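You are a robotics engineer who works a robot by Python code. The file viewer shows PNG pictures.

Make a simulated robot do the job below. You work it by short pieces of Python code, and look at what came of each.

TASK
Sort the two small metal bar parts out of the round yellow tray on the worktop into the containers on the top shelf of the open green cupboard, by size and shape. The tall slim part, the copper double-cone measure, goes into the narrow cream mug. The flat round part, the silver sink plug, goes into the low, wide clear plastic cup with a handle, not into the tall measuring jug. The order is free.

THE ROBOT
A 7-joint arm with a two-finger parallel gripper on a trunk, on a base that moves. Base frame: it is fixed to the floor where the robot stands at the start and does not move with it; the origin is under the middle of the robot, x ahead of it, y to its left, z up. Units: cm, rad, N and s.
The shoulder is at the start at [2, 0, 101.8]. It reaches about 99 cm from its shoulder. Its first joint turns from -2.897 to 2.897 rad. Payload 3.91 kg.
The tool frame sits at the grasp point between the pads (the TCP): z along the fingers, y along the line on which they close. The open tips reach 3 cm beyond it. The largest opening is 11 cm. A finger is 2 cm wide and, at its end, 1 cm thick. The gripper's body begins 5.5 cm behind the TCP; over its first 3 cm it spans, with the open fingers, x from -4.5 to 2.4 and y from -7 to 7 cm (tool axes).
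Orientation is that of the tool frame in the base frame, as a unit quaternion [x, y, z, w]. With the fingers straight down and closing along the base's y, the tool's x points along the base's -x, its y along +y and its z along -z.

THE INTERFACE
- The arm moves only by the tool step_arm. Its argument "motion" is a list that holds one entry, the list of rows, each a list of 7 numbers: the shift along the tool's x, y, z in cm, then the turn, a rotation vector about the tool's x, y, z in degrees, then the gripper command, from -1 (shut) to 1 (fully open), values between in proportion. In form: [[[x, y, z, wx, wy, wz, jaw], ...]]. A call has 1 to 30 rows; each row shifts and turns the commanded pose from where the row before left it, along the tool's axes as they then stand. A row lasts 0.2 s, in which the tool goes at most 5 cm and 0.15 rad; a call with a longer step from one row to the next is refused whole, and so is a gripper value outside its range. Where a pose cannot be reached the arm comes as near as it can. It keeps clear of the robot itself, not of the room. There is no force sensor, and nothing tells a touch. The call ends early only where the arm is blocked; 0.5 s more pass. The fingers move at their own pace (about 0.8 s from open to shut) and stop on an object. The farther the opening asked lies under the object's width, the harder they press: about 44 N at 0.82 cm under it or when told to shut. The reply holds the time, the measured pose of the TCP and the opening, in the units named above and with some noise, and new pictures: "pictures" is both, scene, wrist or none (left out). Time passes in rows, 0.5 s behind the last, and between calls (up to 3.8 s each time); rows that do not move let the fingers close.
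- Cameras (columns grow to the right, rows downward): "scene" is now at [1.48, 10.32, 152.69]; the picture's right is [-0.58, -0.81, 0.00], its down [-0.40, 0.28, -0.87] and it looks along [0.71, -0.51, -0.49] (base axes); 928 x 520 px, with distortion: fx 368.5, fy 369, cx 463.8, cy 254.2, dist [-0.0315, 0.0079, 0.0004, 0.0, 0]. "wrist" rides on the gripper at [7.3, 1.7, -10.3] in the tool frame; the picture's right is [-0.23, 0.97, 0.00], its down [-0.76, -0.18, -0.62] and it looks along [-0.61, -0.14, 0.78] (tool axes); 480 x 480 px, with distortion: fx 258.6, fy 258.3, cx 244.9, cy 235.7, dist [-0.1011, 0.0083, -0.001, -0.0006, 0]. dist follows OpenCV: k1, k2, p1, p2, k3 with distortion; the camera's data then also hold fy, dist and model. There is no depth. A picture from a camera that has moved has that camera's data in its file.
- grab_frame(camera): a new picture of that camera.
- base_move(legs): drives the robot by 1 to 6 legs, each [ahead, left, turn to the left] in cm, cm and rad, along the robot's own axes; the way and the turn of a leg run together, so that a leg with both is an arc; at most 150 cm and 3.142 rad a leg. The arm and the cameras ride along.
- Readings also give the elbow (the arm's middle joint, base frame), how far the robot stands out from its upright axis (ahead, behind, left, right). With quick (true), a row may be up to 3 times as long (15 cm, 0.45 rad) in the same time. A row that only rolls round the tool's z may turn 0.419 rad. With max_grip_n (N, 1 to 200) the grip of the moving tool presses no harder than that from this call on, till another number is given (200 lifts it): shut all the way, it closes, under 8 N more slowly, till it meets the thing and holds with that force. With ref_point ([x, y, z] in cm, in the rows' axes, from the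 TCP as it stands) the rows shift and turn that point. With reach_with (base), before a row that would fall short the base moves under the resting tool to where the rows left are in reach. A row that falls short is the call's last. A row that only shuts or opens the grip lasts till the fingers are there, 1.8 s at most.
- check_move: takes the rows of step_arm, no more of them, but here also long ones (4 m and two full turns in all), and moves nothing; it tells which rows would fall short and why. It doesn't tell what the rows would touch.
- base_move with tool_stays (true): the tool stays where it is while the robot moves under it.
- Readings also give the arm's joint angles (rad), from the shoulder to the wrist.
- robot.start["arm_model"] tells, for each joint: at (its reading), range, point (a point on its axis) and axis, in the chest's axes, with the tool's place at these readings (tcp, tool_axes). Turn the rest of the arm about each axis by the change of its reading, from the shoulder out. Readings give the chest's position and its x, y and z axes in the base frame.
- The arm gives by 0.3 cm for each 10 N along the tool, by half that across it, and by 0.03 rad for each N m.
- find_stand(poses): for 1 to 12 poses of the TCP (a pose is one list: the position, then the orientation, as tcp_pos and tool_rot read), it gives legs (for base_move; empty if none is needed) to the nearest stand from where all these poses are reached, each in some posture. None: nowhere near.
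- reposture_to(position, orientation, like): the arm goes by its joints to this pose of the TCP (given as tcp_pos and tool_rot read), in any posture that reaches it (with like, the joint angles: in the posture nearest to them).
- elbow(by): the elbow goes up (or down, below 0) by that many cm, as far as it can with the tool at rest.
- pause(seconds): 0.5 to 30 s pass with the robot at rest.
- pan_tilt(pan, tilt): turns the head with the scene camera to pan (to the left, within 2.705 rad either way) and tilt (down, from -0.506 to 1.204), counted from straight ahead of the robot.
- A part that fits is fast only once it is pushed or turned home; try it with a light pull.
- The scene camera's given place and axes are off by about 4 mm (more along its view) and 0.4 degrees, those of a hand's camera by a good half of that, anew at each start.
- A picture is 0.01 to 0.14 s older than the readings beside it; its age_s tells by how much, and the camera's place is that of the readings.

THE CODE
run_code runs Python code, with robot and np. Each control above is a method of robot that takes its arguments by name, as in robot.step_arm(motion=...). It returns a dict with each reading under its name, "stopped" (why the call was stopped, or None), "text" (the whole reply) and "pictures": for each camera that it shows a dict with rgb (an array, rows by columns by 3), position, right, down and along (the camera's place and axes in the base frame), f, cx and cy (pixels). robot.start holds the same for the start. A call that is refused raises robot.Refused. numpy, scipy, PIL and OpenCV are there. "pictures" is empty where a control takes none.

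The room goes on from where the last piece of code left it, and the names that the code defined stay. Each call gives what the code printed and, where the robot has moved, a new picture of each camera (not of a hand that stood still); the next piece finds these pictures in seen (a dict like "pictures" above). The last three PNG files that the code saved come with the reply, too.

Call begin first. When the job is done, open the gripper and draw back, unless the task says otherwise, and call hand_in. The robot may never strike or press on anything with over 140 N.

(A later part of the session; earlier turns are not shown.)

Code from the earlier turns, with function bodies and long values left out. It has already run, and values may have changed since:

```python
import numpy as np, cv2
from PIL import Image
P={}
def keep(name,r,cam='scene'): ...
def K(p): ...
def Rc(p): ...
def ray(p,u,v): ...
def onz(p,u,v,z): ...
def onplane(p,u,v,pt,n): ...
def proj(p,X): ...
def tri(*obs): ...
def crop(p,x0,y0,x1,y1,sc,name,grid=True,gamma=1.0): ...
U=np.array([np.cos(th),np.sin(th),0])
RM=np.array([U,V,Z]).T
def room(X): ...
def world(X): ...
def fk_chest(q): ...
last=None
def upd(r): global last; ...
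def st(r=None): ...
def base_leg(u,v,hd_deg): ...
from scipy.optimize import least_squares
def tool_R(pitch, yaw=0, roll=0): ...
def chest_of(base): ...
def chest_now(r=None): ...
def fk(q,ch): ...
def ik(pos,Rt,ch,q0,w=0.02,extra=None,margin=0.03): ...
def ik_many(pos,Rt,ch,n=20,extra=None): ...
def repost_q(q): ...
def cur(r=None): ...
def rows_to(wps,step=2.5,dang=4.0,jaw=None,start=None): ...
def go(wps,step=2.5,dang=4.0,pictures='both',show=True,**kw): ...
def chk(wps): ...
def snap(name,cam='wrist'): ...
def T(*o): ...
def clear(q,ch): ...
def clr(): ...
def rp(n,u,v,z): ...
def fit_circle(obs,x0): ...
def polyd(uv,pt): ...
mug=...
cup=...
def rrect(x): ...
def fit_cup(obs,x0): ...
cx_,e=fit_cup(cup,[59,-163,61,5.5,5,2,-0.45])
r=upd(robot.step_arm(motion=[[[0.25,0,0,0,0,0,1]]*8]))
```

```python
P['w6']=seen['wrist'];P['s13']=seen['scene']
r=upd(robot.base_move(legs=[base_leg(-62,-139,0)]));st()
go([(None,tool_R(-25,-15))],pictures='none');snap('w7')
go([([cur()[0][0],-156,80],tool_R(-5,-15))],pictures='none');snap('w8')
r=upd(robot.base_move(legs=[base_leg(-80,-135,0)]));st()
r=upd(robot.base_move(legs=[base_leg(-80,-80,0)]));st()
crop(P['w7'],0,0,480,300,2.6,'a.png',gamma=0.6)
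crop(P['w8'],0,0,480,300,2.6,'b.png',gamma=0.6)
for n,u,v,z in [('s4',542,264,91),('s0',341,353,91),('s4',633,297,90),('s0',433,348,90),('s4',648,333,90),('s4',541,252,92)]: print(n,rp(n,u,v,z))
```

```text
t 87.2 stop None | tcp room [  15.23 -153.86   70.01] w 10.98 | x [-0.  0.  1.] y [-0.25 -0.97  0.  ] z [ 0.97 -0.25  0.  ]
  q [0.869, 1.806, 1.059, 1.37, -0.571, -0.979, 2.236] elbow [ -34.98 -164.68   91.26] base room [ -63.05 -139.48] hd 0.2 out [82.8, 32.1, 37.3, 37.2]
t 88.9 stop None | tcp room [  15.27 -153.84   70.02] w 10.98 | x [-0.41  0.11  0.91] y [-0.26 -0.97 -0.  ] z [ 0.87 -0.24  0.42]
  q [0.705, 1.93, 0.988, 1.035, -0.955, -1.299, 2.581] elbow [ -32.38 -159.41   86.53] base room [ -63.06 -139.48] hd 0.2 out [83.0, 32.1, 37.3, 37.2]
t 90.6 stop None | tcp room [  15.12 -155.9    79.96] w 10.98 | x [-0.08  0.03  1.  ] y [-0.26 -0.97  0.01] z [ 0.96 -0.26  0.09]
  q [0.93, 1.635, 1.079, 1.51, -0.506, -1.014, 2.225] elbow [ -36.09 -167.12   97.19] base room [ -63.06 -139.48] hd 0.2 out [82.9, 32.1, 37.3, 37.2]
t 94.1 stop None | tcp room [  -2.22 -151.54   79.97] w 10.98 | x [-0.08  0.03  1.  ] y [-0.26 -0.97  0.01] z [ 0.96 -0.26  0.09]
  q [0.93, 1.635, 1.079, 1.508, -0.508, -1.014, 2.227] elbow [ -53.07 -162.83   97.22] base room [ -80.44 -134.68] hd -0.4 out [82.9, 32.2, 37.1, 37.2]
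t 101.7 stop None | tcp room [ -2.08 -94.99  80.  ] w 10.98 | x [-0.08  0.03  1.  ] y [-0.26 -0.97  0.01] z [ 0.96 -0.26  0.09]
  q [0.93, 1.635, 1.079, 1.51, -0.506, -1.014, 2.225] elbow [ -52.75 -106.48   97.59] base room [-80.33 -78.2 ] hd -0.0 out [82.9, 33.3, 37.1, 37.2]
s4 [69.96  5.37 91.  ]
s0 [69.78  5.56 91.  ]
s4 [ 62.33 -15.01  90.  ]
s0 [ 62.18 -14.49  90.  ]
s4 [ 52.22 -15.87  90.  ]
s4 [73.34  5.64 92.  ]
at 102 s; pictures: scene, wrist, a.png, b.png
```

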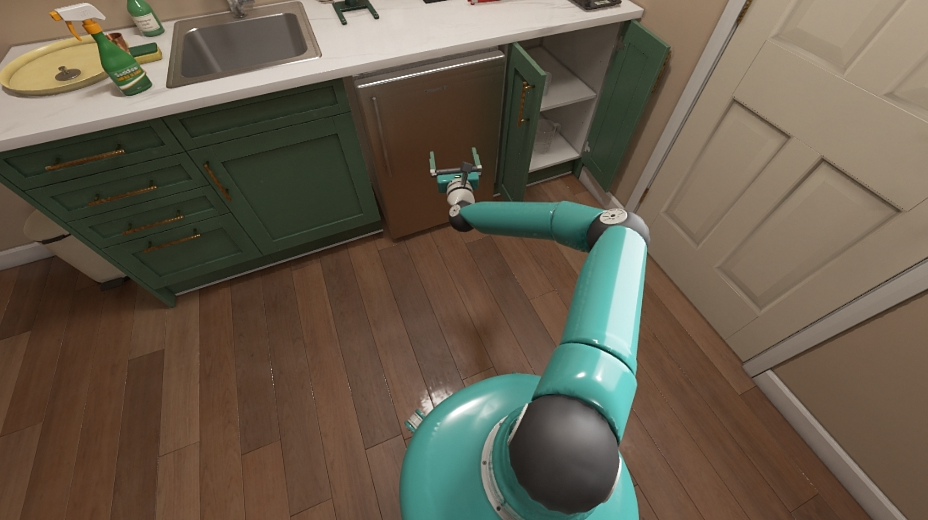

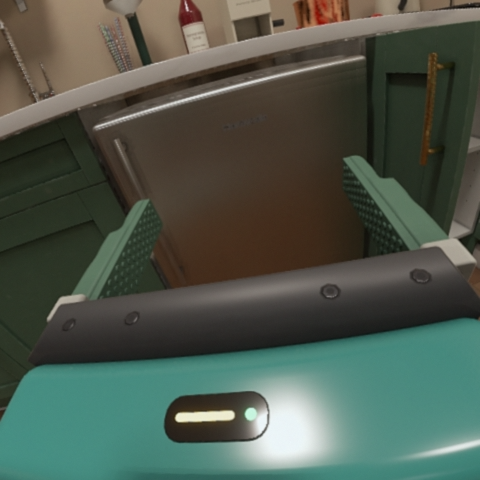

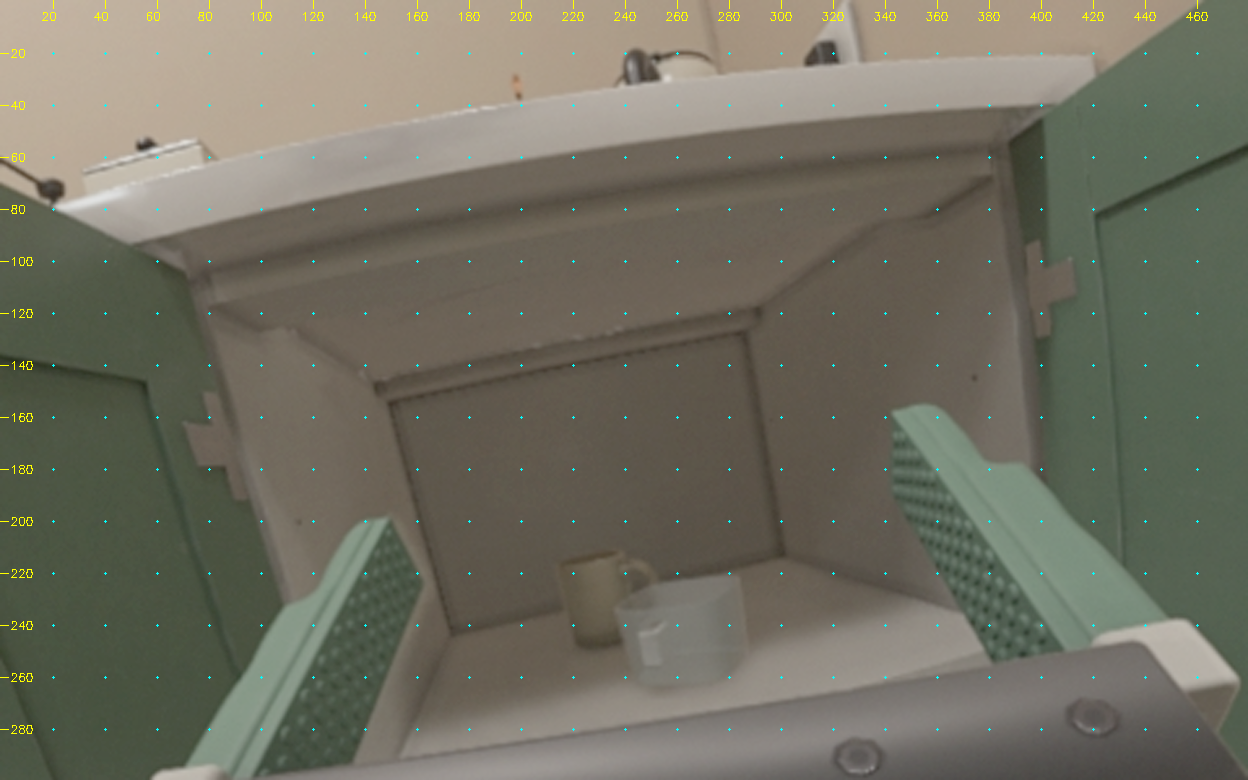

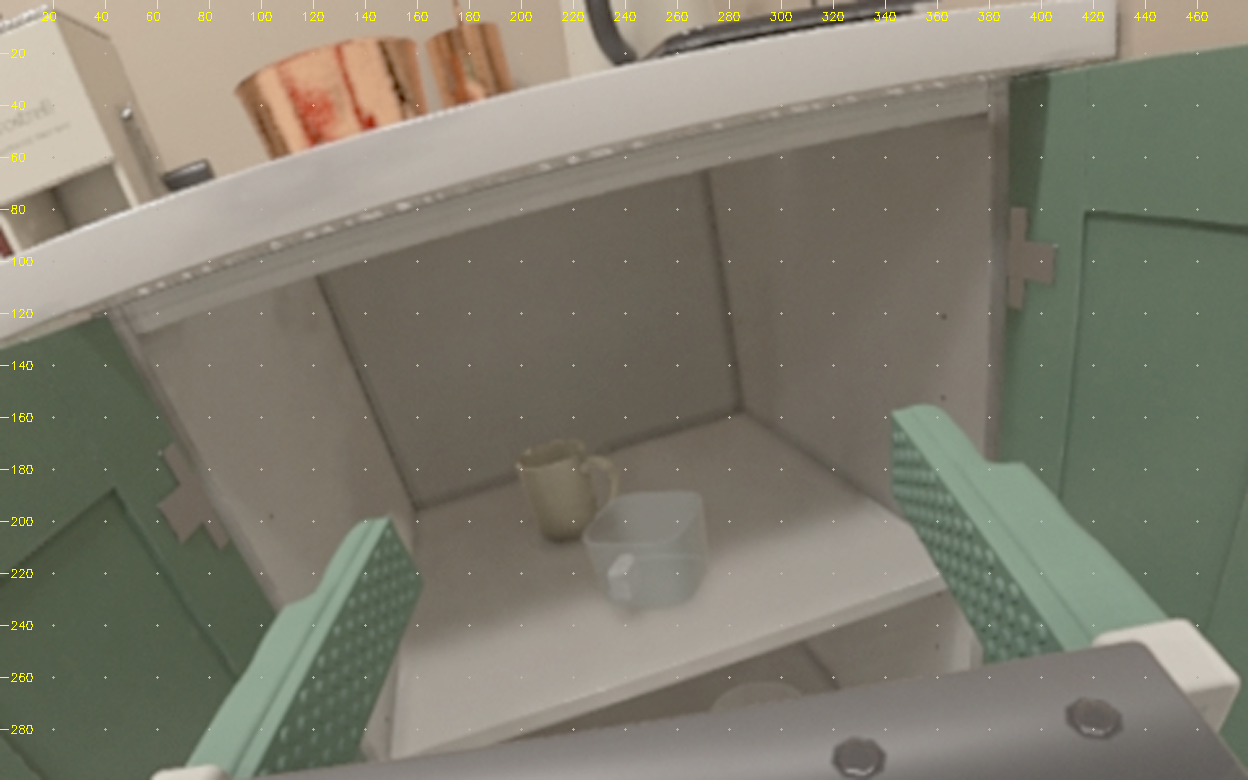

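```python
print('rail R',T(('w7',381,67),('w8',379.5,43.5)),'rail L',T(('w7',81,117),('w8',52,128)))
print('top corner',T(('w7',420,21),('w8',428.5,-3)))
for uu in (39.5,40.5,41.5):
    print(uu,[room(onplane(P[n],u,v,world([uu,0,0]),U)) for n,u,v in [('w7',240,52.5),('w8',240,53),('w7',240,33),('w8',240,25)]])
ch=chest_now();b=ch[0]
tgt=b*[1,1,0]+[58,0,118]
q,e=ik(tgt,tool_R(55,0),ch,np.array([0.5,0.7,0.7,1.7,-0.5,-0.2,2.0]),w=0.05)
print(q,e,fk(q,ch)[2][3]-b*[1,1,0])
for q in ik_many(tgt,tool_R(55,0),ch,12): print(q,fk(q,ch)[2][3]-b*[1,1,0])
```

```text
rail R (array([  44.86, -186.87,   86.25]), [0.02, 0.02]) rail L (array([  45.25, -136.91,   86.46]), [0.04, 0.04])
top corner (array([  39.66, -191.57,   91.35]), [0.13, 0.13])
39.5 [array([  39.5 , -161.28,   88.69]), array([  39.5 , -163.22,   88.34]), array([  39.5 , -161.84,   91.27]), array([  39.5 , -163.91,   91.19])]
40.5 [array([  40.5 , -161.52,   89.15]), array([  40.5 , -163.47,   88.4 ]), array([  40.5 , -162.1 ,   91.79]), array([  40.5 , -164.17,   91.32])]
41.5 [array([  41.5 , -161.77,   89.6 ]), array([  41.5 , -163.71,   88.46]), array([  41.5 , -162.36,   92.31]), array([  41.5 , -164.43,   91.46])]
[ 1.69 -0.13  1.59  1.78  0.24  0.75  2.96] 0.001243311153110428 [  6.53   4.46 139.38]
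[ 1.75 -0.41  1.44  1.78  0.69  0.87  2.64] [  8.44  13.57 136.84]
[-1.69 -0.2  -1.54  1.78 -0.37  0.78 -2.87] [  6.85  -6.98 138.96]
[-1.74 -0.39 -1.44  1.78  2.47 -0.87  0.49] [  8.31 -13.19 137.  ]
[ 1.45  0.12  1.54  1.78 -0.22  0.75 -2.97] [  6.51  -4.23 139.41]
[-1.4   0.39 -1.7   1.78  0.66  0.86  2.66] [  8.25  12.99 137.09]
[ 1.41  0.36  1.68  1.78  2.51 -0.85  0.46] [  8.02 -12.24 137.4 ]
[ 1.71 -0.28  1.5   1.78 -2.64 -0.81 -0.37] [  7.36   9.65 138.29]
[ 1.69 -0.15  1.57  1.78  0.28  0.76  2.93] [  6.63   5.34 139.26]
[-1.69 -0.14 -1.58  1.78 -0.26  0.76 -2.95] [  6.58  -4.9  139.32]
[-1.69 -0.19 -1.55  1.78 -0.35  0.77 -2.88] [  6.79  -6.59 139.04]
[-1.28  0.69 -1.84  1.78 -2.09 -1.09 -0.72] [ 12.39  21.46 131.56]
at 102 s; pictures: none, as the robot has not moved
```

```python
def clear(q,ch):
    t,Rm,pts,_=fk(q,ch)
    segs=[(pts[1],pts[3],6.0),(pts[3],pts[4],5.0),(pts[4],pts[5],4.2),(pts[5],t-Rm[:,2]*13,4.2),(t+Rm@[7.3,1.7,-10.3],t+Rm@[7.8,1.7,-11.3],2.3)]
    boxes={'top':([39.5,-200,88.1],[110,30,91.3]),'rail':([44.5,-200,86.1],[54,30,90]),'ldoor':([16.5,-138,10],[43,-135,88]),'rdoor':([16,-190,10],[43,-185.5,88]),'lside':([42,-138,10],[105,-135,88]),'wall':([-200,-200,0],[110,-188,200]),'shelf':([45,-187,51],[101,-137,53.6])}
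    out={}
    for n,(lo,hi) in boxes.items():
        best=[]
        for a,b,rad in segs:
            X=a+np.linspace(0,1,40)[:,None]*(b-a)
            best.append(np.linalg.norm(X-np.clip(X,lo,hi),axis=1).min()-rad)
        out[n]=(round(float(min(best)),1),int(np.argmin(best)))
    return out
tgt=b*[1,1,0]+[62,-3,115]
q,e=ik(tgt,tool_R(60,0),ch,np.array([1.2,0.9,1.6,1.7,2.0,-1.0,0.4]),w=0.05);print(q,e,fk(q,ch)[2][3]-b*[1,1,0])
r=repost_q(q);st()
r=upd(robot.pan_tilt(pan=0.0,tilt=0.7))
r=upd(robot.base_move(legs=[base_leg(-30,6,0)]));st()
```

```text
[ 1.14  0.75  1.66  1.65  2.11 -1.13  0.61] 3.060668133963201e-05 [ 16.2  -21.59 129.84]
t 106.0 stop None | tcp room [-18.33 -81.35 114.97] w 10.98 | x [0.87 0.   0.5 ] y [ 0. -1. -0.] z [ 0.5   0.   -0.87]
  q [1.141, 0.742, 1.653, 1.651, 2.115, -1.124, 0.607] elbow [-64.21 -99.6  129.81] base room [-80.33 -78.22] hd -0.0 out [65.1, 33.3, 37.1, 37.2]
t 118.3 stop None | tcp room [ 29.72   5.68 115.05] w 10.98 | x [0.87 0.03 0.5 ] y [ 0.04 -1.   -0.  ] z [ 0.5   0.02 -0.87]
  q [1.141, 0.742, 1.653, 1.649, 2.115, -1.126, 0.607] elbow [-15.47 -14.52 129.82] base room [-32.51   6.08] hd 1.8 out [65.0, 33.9, 37.3, 37.4]
at 118 s; pictures: scene, wrist
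```

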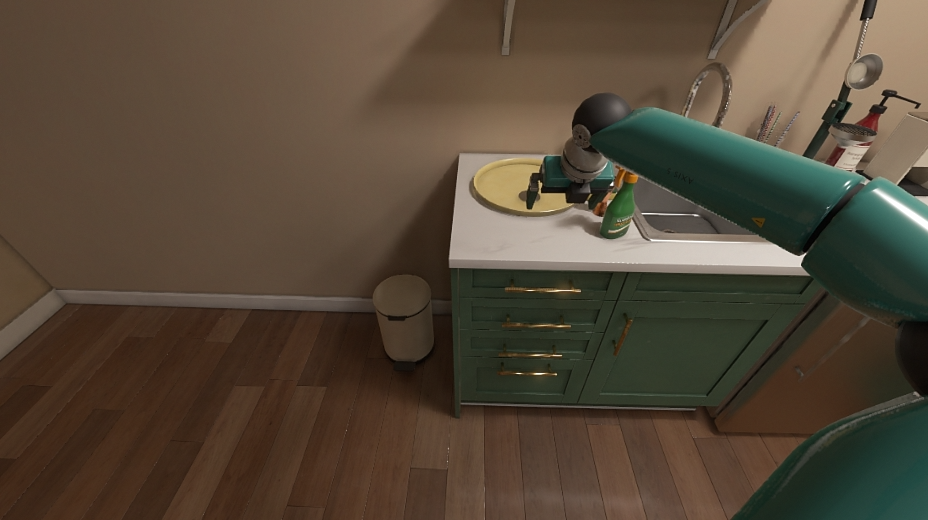

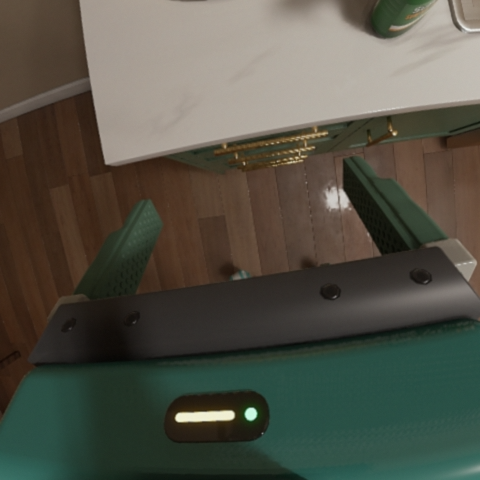

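```python
r=upd(robot.base_move(legs=[base_leg(-4,12,0)]));st()
go([([63,6,110],tool_R(60,0))]);snap('p1')
```

```text
t 123.1 stop None | tcp room [ 57.54   9.37 115.04] w 10.98 | x [0.87 0.01 0.5 ] y [ 0.01 -1.   -0.  ] z [ 0.5   0.01 -0.87]
  q [1.141, 0.742, 1.653, 1.651, 2.115, -1.124, 0.607] elbow [ 11.77  -9.41 130.02] base room [-4.59 12.15] hd 0.4 out [65.0, 32.4, 37.3, 37.2]
t 124.3 stop None | tcp room [ 63.04   6.09 109.75] w 10.98 | x [0.87 0.   0.5 ] y [ 0. -1.  0.] z [ 0.5   0.   -0.87]
  q [1.023, 0.843, 1.492, 1.55, 2.035, -1.072, 0.559] elbow [ 16.11  -9.94 126.84] base room [-4.58 12.16] hd 0.4 out [70.4, 32.4, 37.3, 37.1]
at 124 s; pictures: scene, wrist
```

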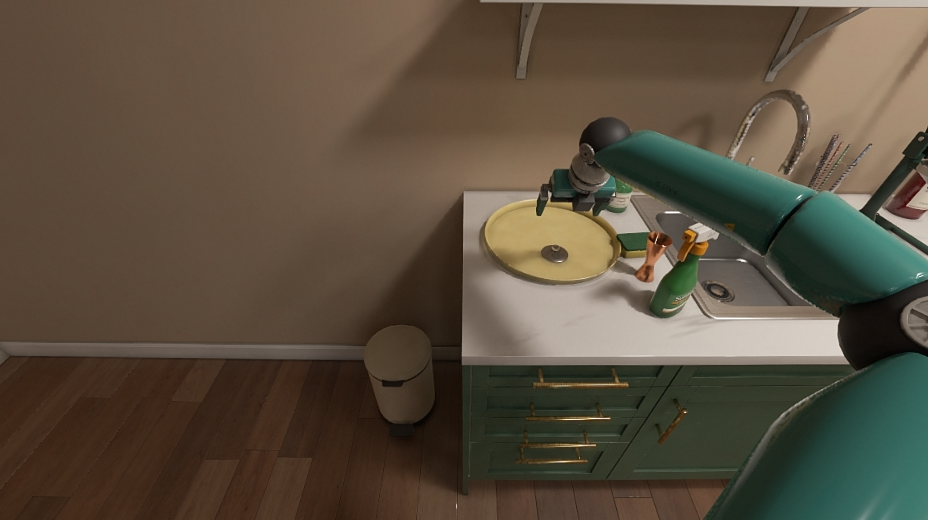

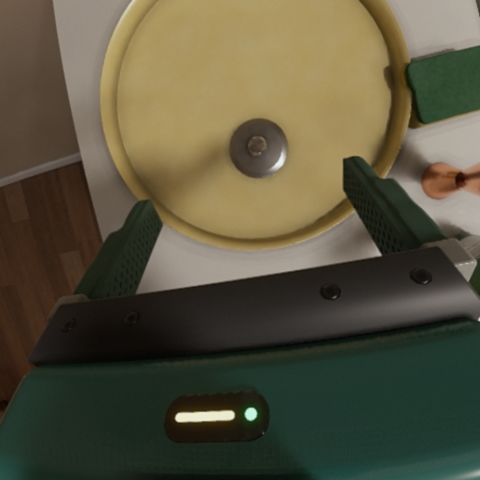

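```python
P['s14']=seen['scene']
go([([66,5.5,101],tool_R(60,0))],pictures='none');snap('p2')
go([([62,8,101],tool_R(35,0)),([60,8,100],tool_R(12,0))],pictures='none');snap('p3')
def cropat(n,X,half,sc,name,gamma=0.8):
    uv=proj(P[n],world(X))[0];crop(P[n],int(uv[0]-half),int(uv[1]-half),int(uv[0]+half),int(uv[1]+half),sc,name,gamma=gamma)
cropat('p1',[69,5.5,92],45,9,'a.png');cropat('p2',[69,5.5,92],60,7,'b.png');cropat('p3',[69,5.5,92],55,8,'c.png')
```

```text
t 125.6 stop None | tcp room [ 66.04   5.71 101.11] w 10.98 | x [0.87 0.   0.5 ] y [ 0. -1.  0.] z [ 0.5   0.   -0.87]
  q [0.935, 0.937, 1.342, 1.555, 1.925, -0.949, 0.609] elbow [ 19.52 -10.58 123.3 ] base room [-4.58 12.16] hd 0.4 out [73.5, 32.4, 37.3, 37.2]
t 128.6 stop None | tcp room [ 60.16   7.83 100.14] w 10.98 | x [0.2  0.   0.98] y [-0. -1.  0.] z [ 0.98 -0.   -0.2 ]
  q [1.22, 1.11, 1.414, 2.196, 0.248, -0.866, 1.901] elbow [ 13.35 -18.52 117.98] base room [-4.57 12.16] hd 0.4 out [67.6, 32.4, 37.3, 39.7]
at 129 s; pictures: scene, wrist, a.png, b.png, c.png
```

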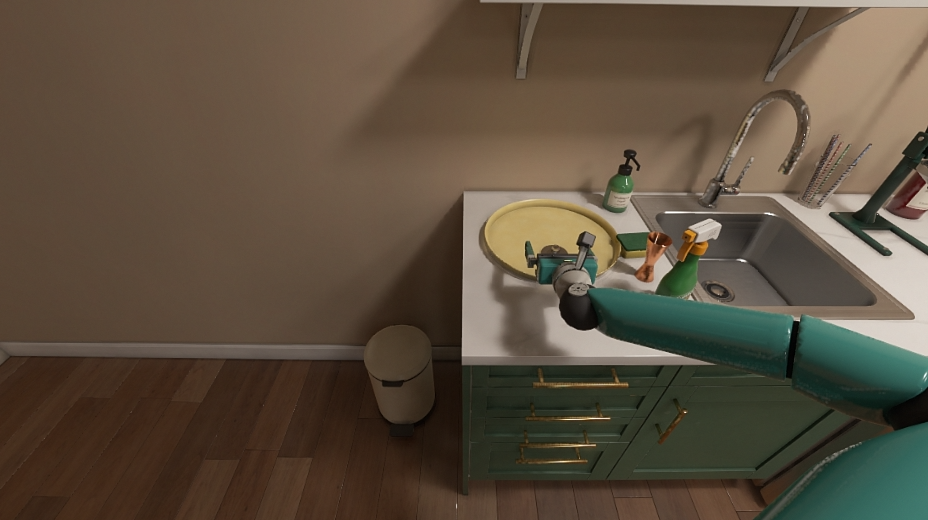

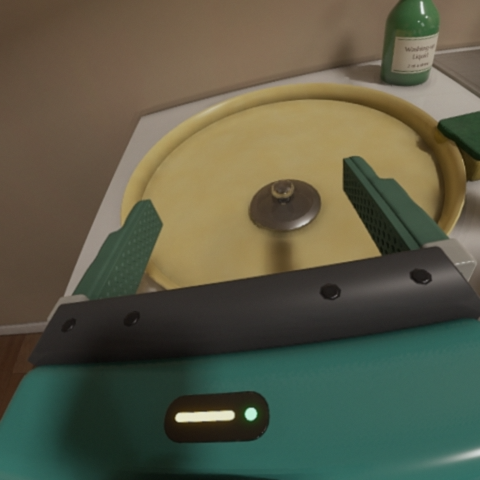

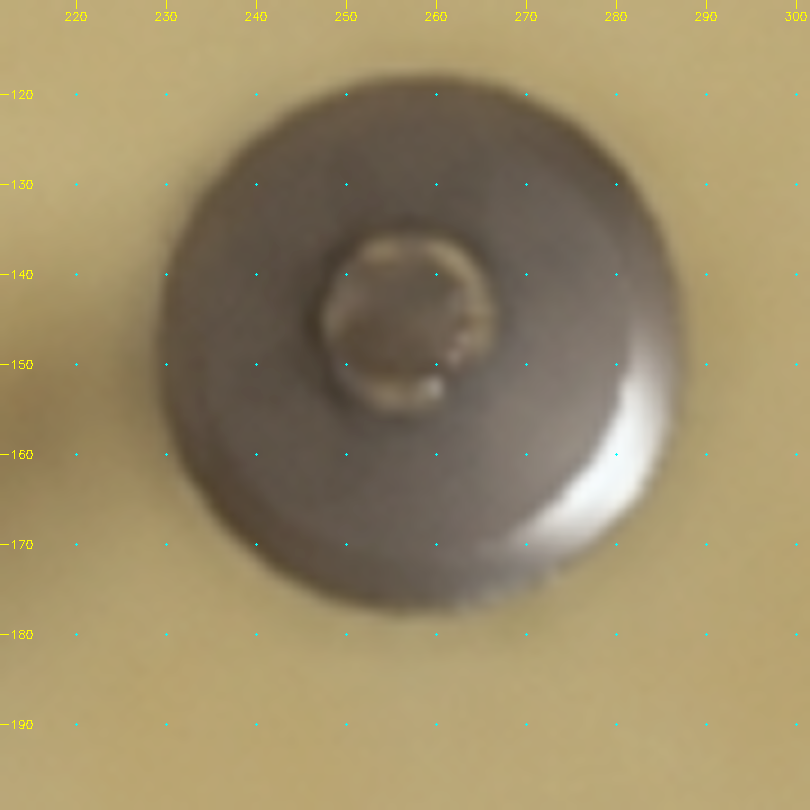

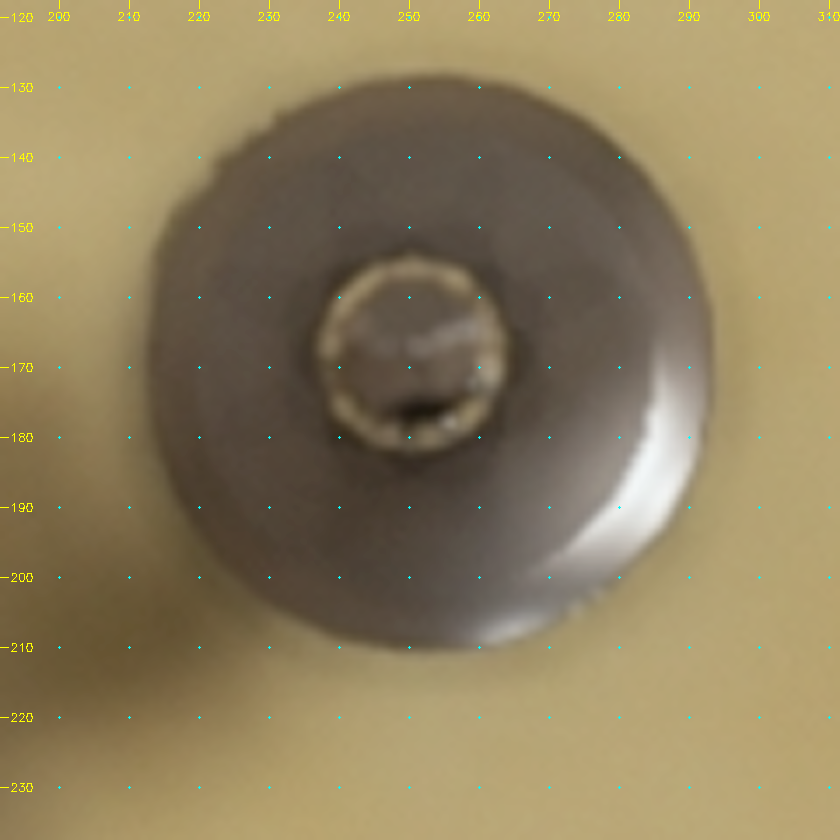

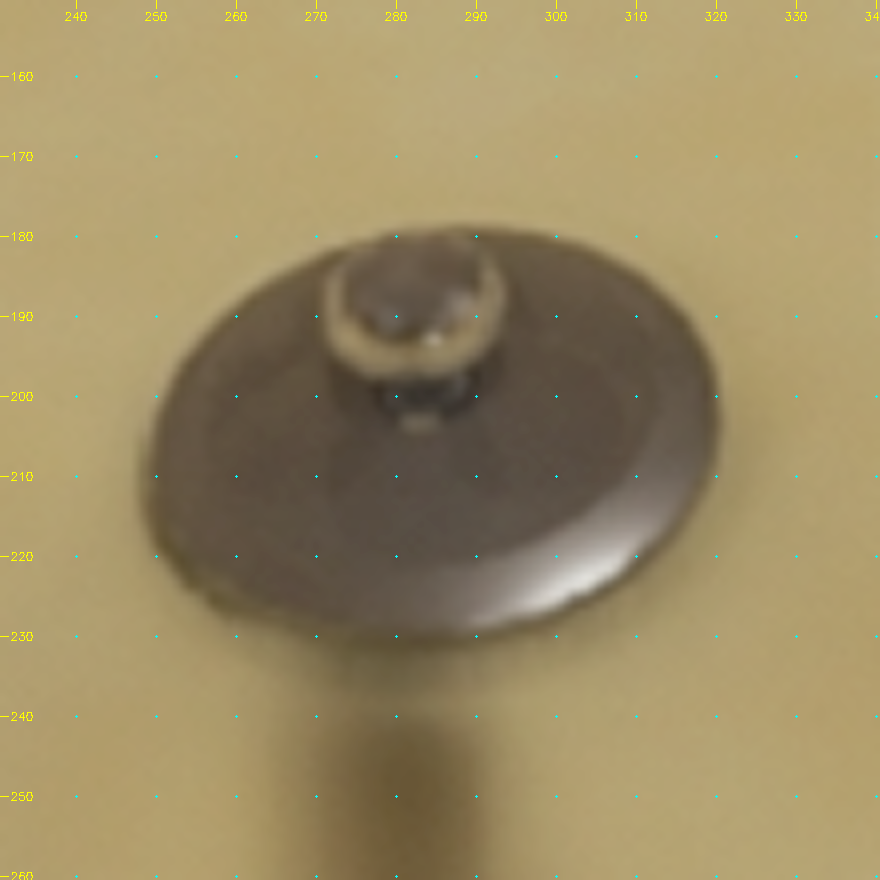

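```python
disc={'p1':[(258,117.7),(229,148),(257,178),(287.5,148),(237,127.5),(279,127),(278,169),(237,168.5)],
'p2':[(253,128),(212.5,169),(253,210.7),(293.3,169),(282,140.5),(281.5,198.5),(224,198.5)],
'p3':[(288,178.7),(248,210),(282,231),(320.5,203),(260,188.8),(310,184.5),(308,222.5),(260,226)]}
print('disc',fit_circle(disc,[69,5.5,92.5,3.2]))
print('knob ctr',T(('p1',256.8,145.5),('p2',250.5,168),('p3',282.3,188.5)))
kn={'p1':[(247.3,145.5),(266.3,145.5),(256.8,135.5),(256.8,155.5)],'p2':[(237,168),(264,168),(250.5,154),(250.5,182)],'p3':[(271,189.5),(293.7,187.5)]}
print('knob',fit_circle(kn,[69,5.5,94,1]))
print('neck foot',room(onplane(P['p3'],283,204,world([68.7,0,0]),U)))
print('scene',T(('p2',250.5,168),('s14',555,249.5)))
print('tray',T(('p1',410,64),('p3',440,124)))
```

```text
disc (array([69.76,  5.45, 91.78,  3.42]), np.float64(1.3251251654947778))
knob ctr (array([69.74,  5.4 , 93.63]), [0.15, 0.08, 0.18])
knob (array([69.65,  5.37, 94.05,  1.04]), np.float64(1.056731611555286))
neck foot [68.7   5.78 92.72]
scene (array([69.79,  5.38, 92.3 ]), [0.08, 0.08])
tray (array([ 75.1 , -12.05,  93.63]), [0.14, 0.14])
at 129 s; pictures: none, as the robot has not moved
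```

```python
t,Rm=cur()
for c in [(1,5.49,3),(-1,5.49,3),(1,-5.49,3),(-1,-5.49,3)]: print(c,proj(P['p3'],world(t+Rm@np.array(c))))
KN=np.array([69.72,5.4,93.7]);Rg=tool_R(62,0)
JAW=-0.2
go([([62,7,103],tool_R(35,0)),(KN-2.4*Rg[:,2]+[0,0,3.5],Rg)],pictures='none');snap('p4')
def overlay(n,curves,box,sc,name,gamma=0.8):
    p=P[n];x0,y0,x1,y1=box;crop(p,x0,y0,x1,y1,sc,name,gamma=gamma)
    im=np.array(Image.open(name))
    for C,col in curves:
        uv=(proj(p,np.atleast_2d(C)@RM.T)-[x0-.5,y0-.5])*sc
        for a in uv: cv2.circle(im,(int(a[0]),int(a[1])),2 if len(uv)<20 else 1,col,-1)
    Image.fromarray(im).save(name)
def circ(c,rad,n=60):
    a=np.linspace(0,2*np.pi,n);return np.array(c)+rad*np.c_[np.cos(a),np.sin(a),0*a]
t,Rm=cur();w=last['width']/2
overlay('p4',[(circ(KN,1.04),(255,0,0)),(circ([69.76,5.45,91.9],3.4),(0,255,0)),(np.array([t+Rm@[a,b_*w,3] for a in(1,-1) for b_ in (1,-1)]),(255,0,255))],(160,110,360,290),5,'a.png')
```

```text
(1, 5.49, 3) [[344.55 157.2 ]]
(-1, 5.49, 3) [[344.78 189.31]]
(1, -5.49, 3) [[155.04 197.66]]
(-1, -5.49, 3) [[168.47 224.15]]
t 131.6 stop None | tcp room [68.48  5.38 99.14] w 4.4 | x [0.88 0.   0.47] y [ 0. -1. -0.] z [ 0.47  0.   -0.88]
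  q [0.827, 0.923, 1.196, 1.45, 2.039, -0.918, 0.522] elbow [ 21.87  -8.08 123.4 ] base room [-4.58 12.16] hd 0.4 out [76.4, 32.4, 37.3, 37.2]
at 132 s; pictures: scene, wrist, a.png
```

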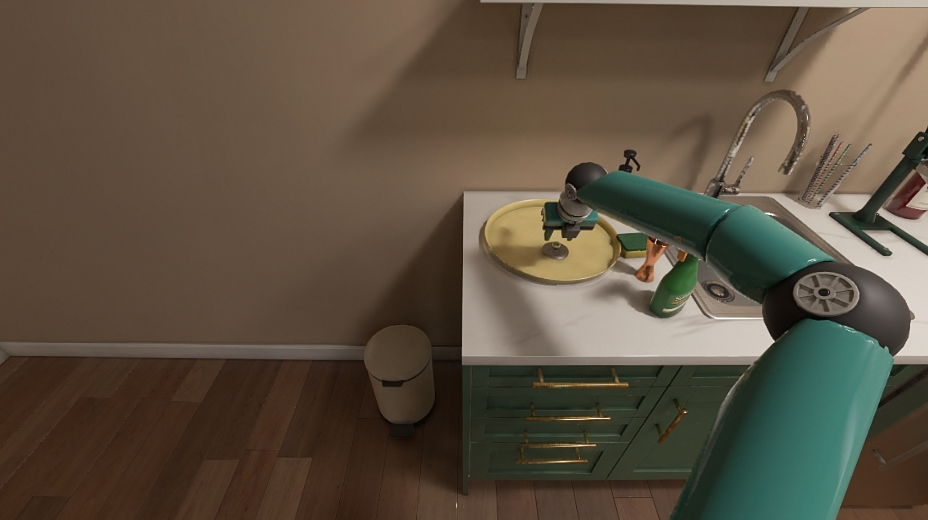

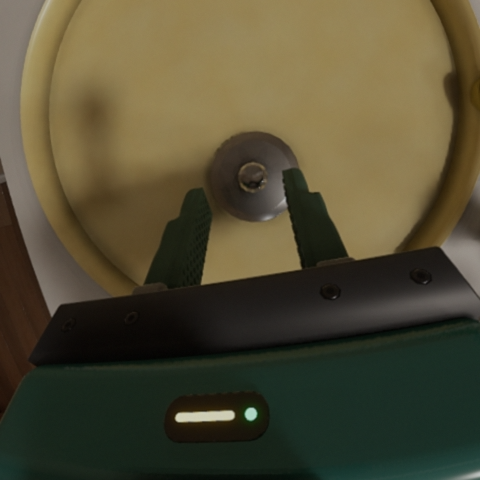

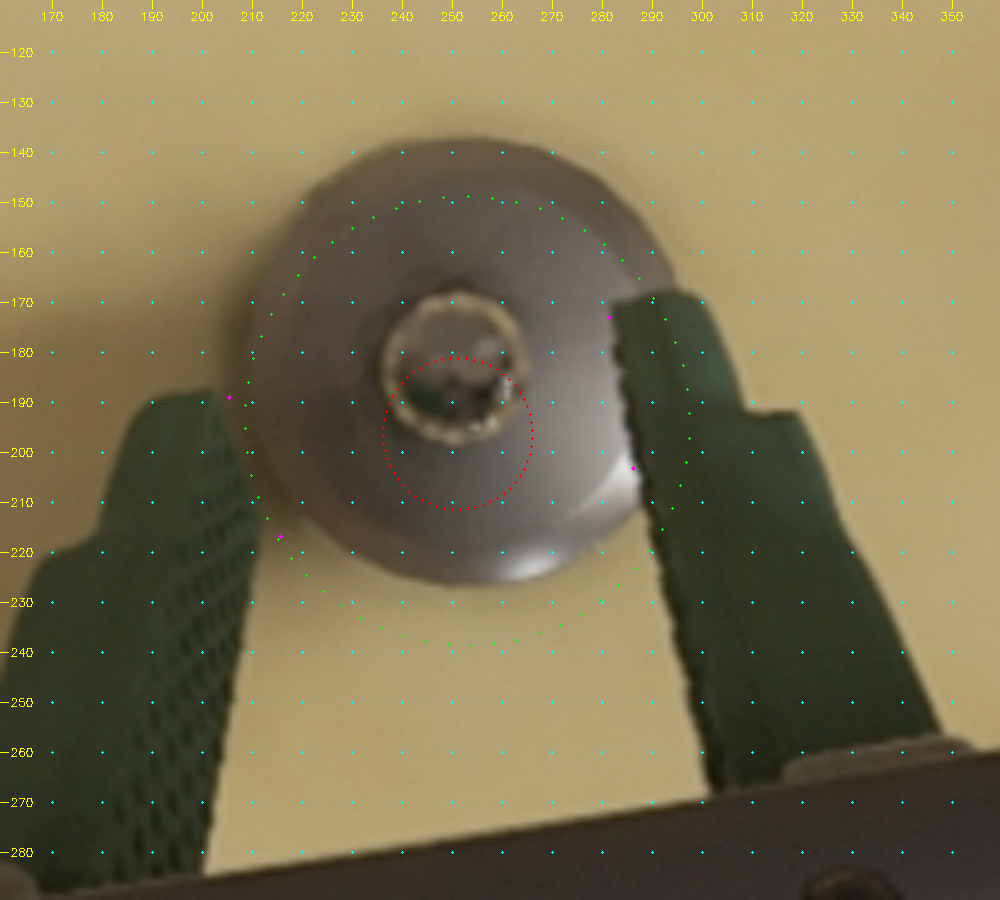

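```python
def snap(name,cam='wrist',wait=1.0):
    if wait: upd(robot.pause(seconds=wait))
    r=robot.grab_frame(camera=cam);P[name]=r['pictures'][cam];return P[name]
snap('p4');st()
go([([62,7,102],tool_R(35,0)),([61,9,99],tool_R(15,0))],pictures='none');snap('p5');st()
go([([64,9,102],tool_R(35,0)),([67,12,101],tool_R(55,0))],pictures='none');snap('p6');st()
cropat('p4',[69.7,5.4,92.5],60,7,'a.png');cropat('p5',[69.7,5.4,92.5],55,8,'b.png');cropat('p6',[69.7,5.4,92.5],60,7,'c.png')
```

```text
t 132.9 stop None | tcp room [68.49  5.4  99.11] w 4.4 | x [0.88 0.   0.47] y [ 0. -1.  0.] z [ 0.47  0.   -0.88]
  q [0.827, 0.922, 1.196, 1.452, 2.037, -0.915, 0.525] elbow [ 21.87  -8.08 123.4 ] base room [-4.57 12.16] hd 0.4 out [76.4, 32.4, 37.3, 37.2]
t 135.8 stop None | tcp room [60.82  8.97 99.13] w 4.4 | x [ 0.26 -0.01  0.97] y [-0. -1. -0.] z [ 0.97 -0.   -0.26]
  q [1.133, 0.948, 1.306, 2.162, 0.293, -0.81, 2.056] elbow [ 14.71 -14.77 123.1 ] base room [-4.58 12.16] hd 0.4 out [68.5, 32.4, 37.3, 37.2]
t 136.8 stop None | tcp room [60.84  8.96 99.12] w 4.4 | x [ 0.26 -0.    0.97] y [-0.01 -1.   -0.  ] z [ 0.97 -0.01 -0.26]
  q [1.133, 0.948, 1.306, 2.162, 0.293, -0.808, 2.056] elbow [ 14.43 -14.61 123.08] base room [-4.57 12.16] hd 0.4 out [68.5, 32.4, 37.3, 37.2]
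t 139.4 stop None | tcp room [ 67.12  12.16 101.11] w 4.4 | x [0.82 0.01 0.57] y [ 0.   -1.    0.01] z [ 0.57 -0.   -0.82]
  q [0.737, 0.724, 1.061, 1.604, 2.065, -0.703, 0.709] elbow [ 19.48  -3.12 129.09] base room [-4.58 12.15] hd 0.4 out [74.0, 32.4, 37.3, 37.2]
t 140.4 stop None | tcp room [ 67.12  12.15 101.1 ] w 4.4 | x [0.82 0.   0.57] y [-0.   -1.    0.01] z [ 0.57 -0.01 -0.82]
  q [0.737, 0.723, 1.061, 1.606, 2.063, -0.702, 0.712] elbow [ 19.9   -3.01 129.01] base room [-4.57 12.16] hd 0.4 out [74.0, 32.4, 37.3, 37.2]
at 140 s; pictures: scene, wrist, a.png, b.png, c.png
```

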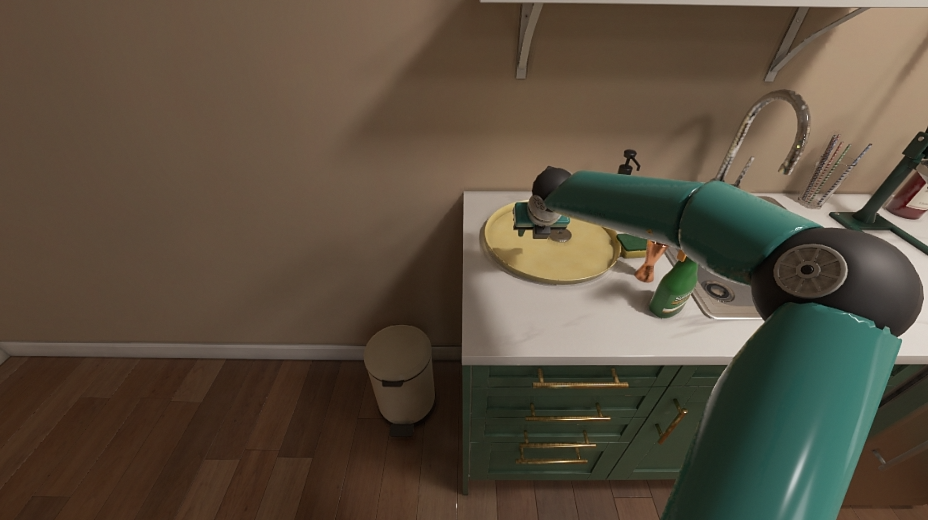

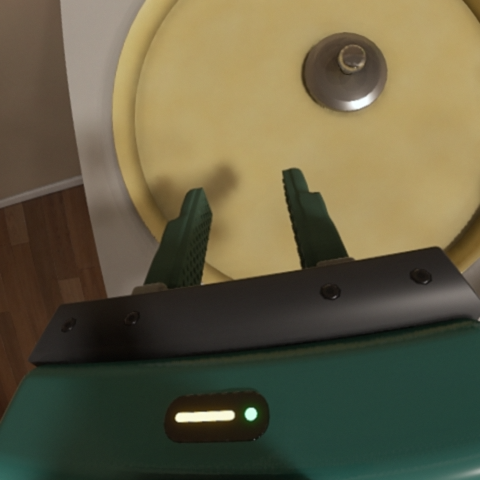

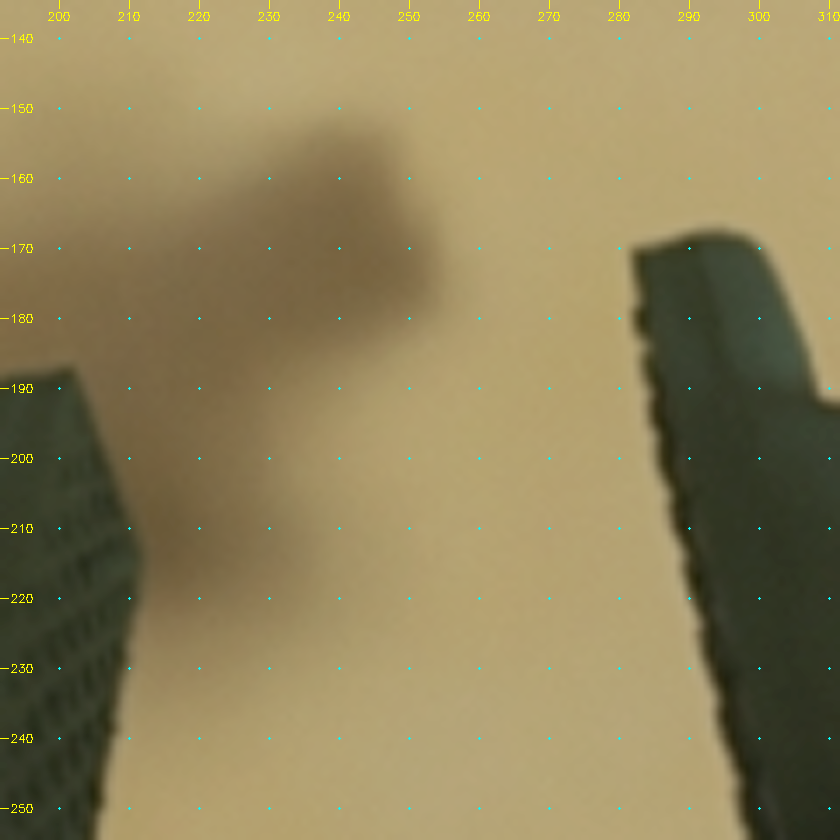

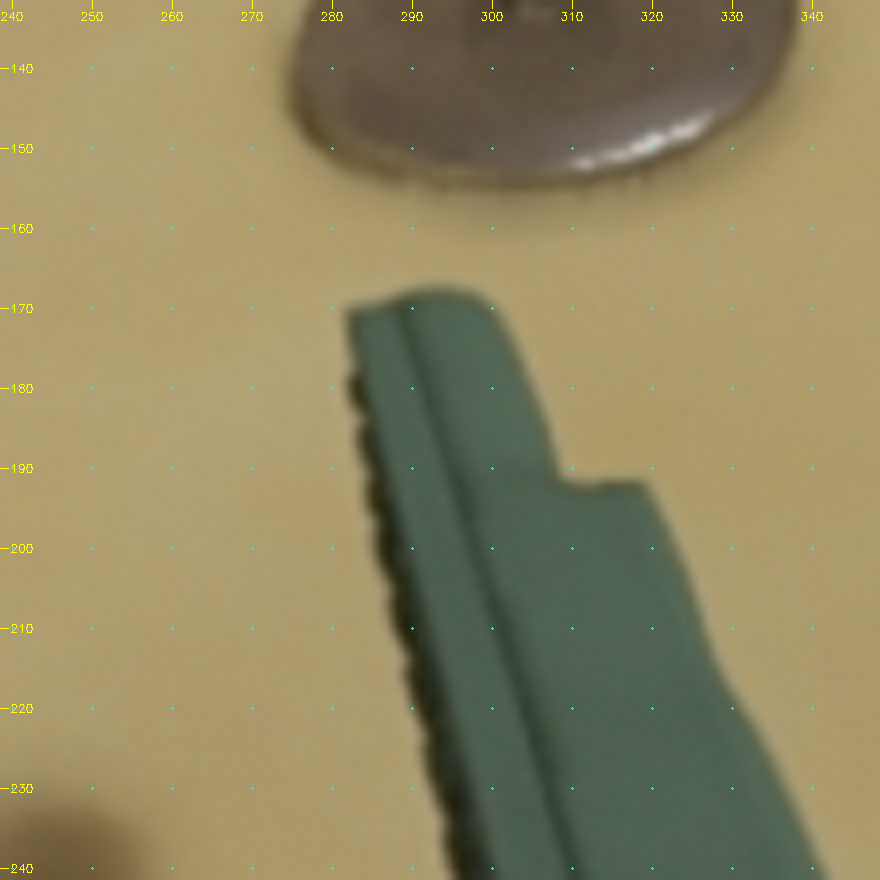

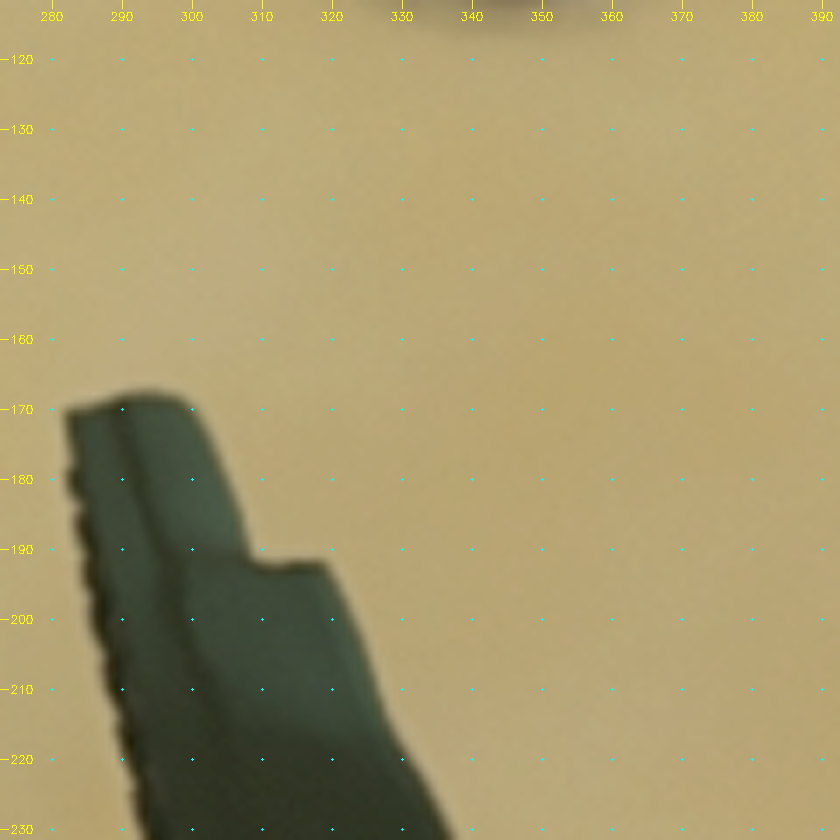

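```python
def plugpos(n,guess,z=92.0):
    im=P[n]['rgb'].astype(float);uv=proj(P[n],world(guess))[0]
    return uv
snap('p7',wait=3);snap('p8',wait=3);snap('s15','scene',0)
Image.fromarray(np.hstack([P[n]['rgb'][:300] for n in('p4','p5','p6')])).save('a.png')
Image.fromarray(np.hstack([P[n]['rgb'][:300] for n in('p6','p7','p8')])).save('b.png')
Image.fromarray(np.hstack([cv2.resize(P[n]['rgb'][170:330,470:730],None,fx=2.7,fy=2.7,interpolation=cv2.INTER_CUBIC) for n in('s14','s15')])).save('c.png')
```

```text
at 146 s; pictures: scene, wrist, a.png, b.png, c.png
```

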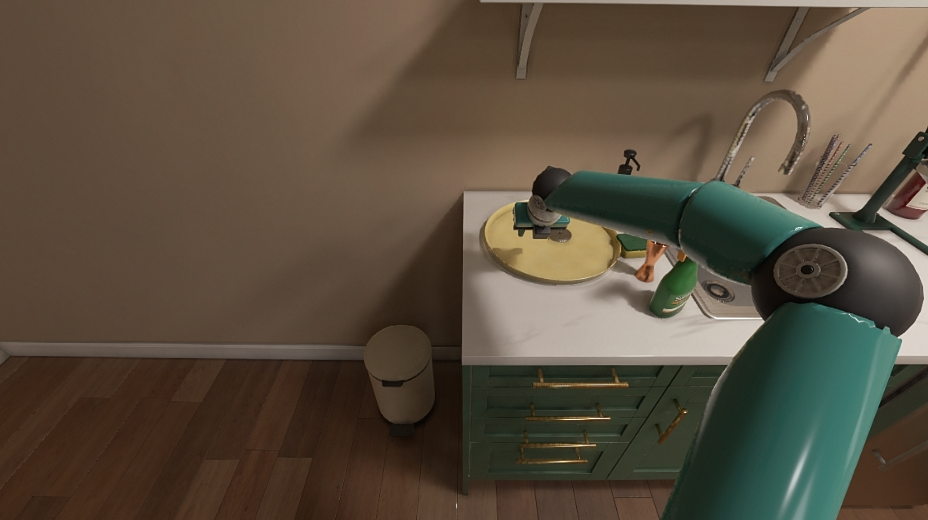

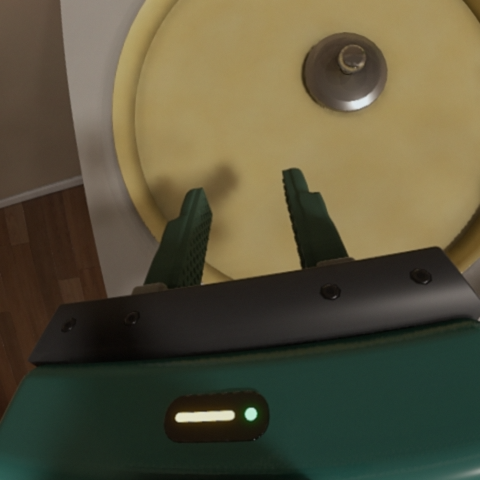

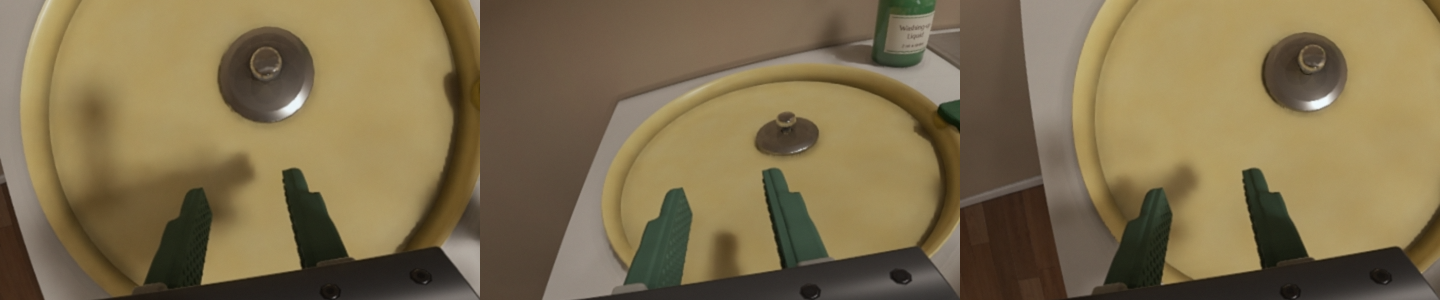

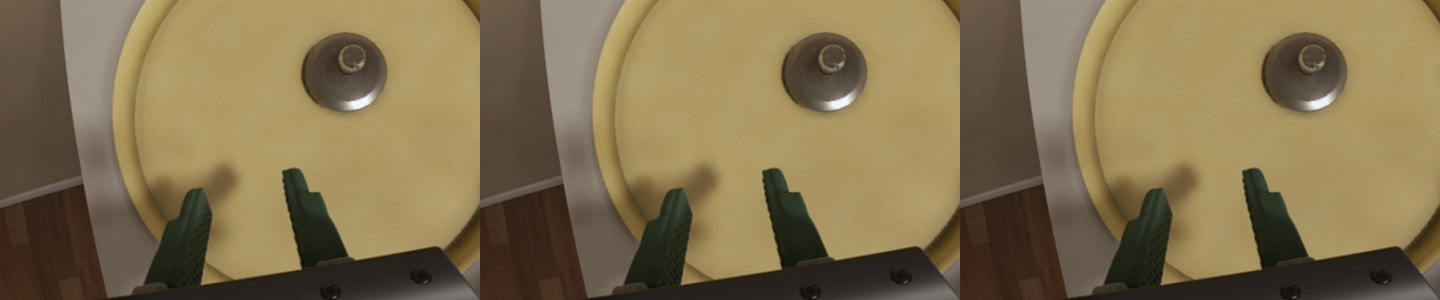

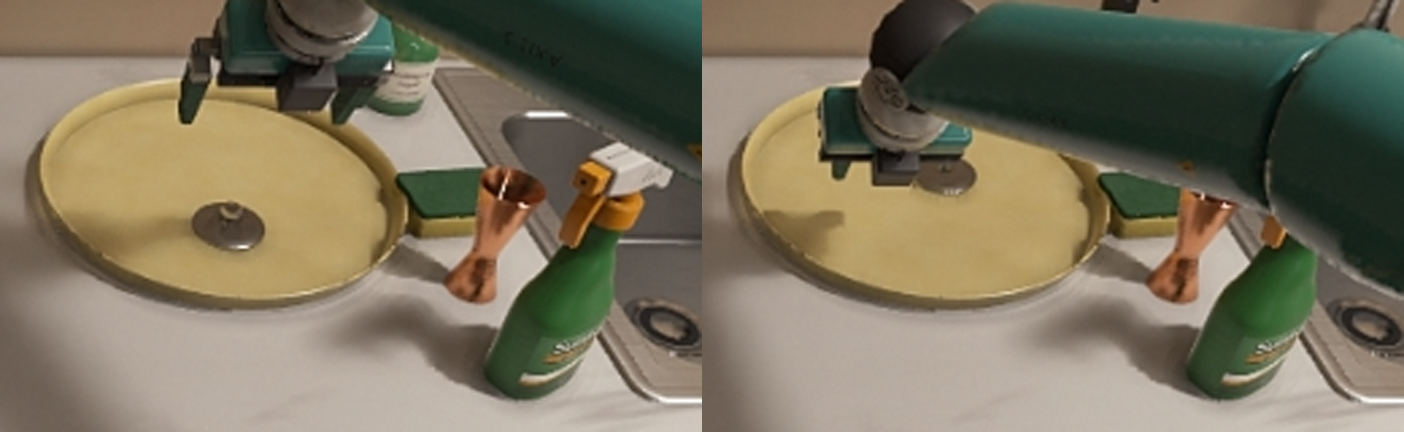

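```python
g=T(('p4',265,63),('p5',306,118),('p6',352,58));print(g)
cropat('p4',g[0]-[0,0,1],60,7,'a.png');cropat('p5',g[0]-[0,0,1],45,10,'b.png');cropat('p8',g[0]-[0,0,1],55,8,'c.png')
```

```text
(array([77.85,  2.7 , 94.  ]), [0.15, 0.14, 0.07])
at 146 s; pictures: a.png, b.png, c.png
```

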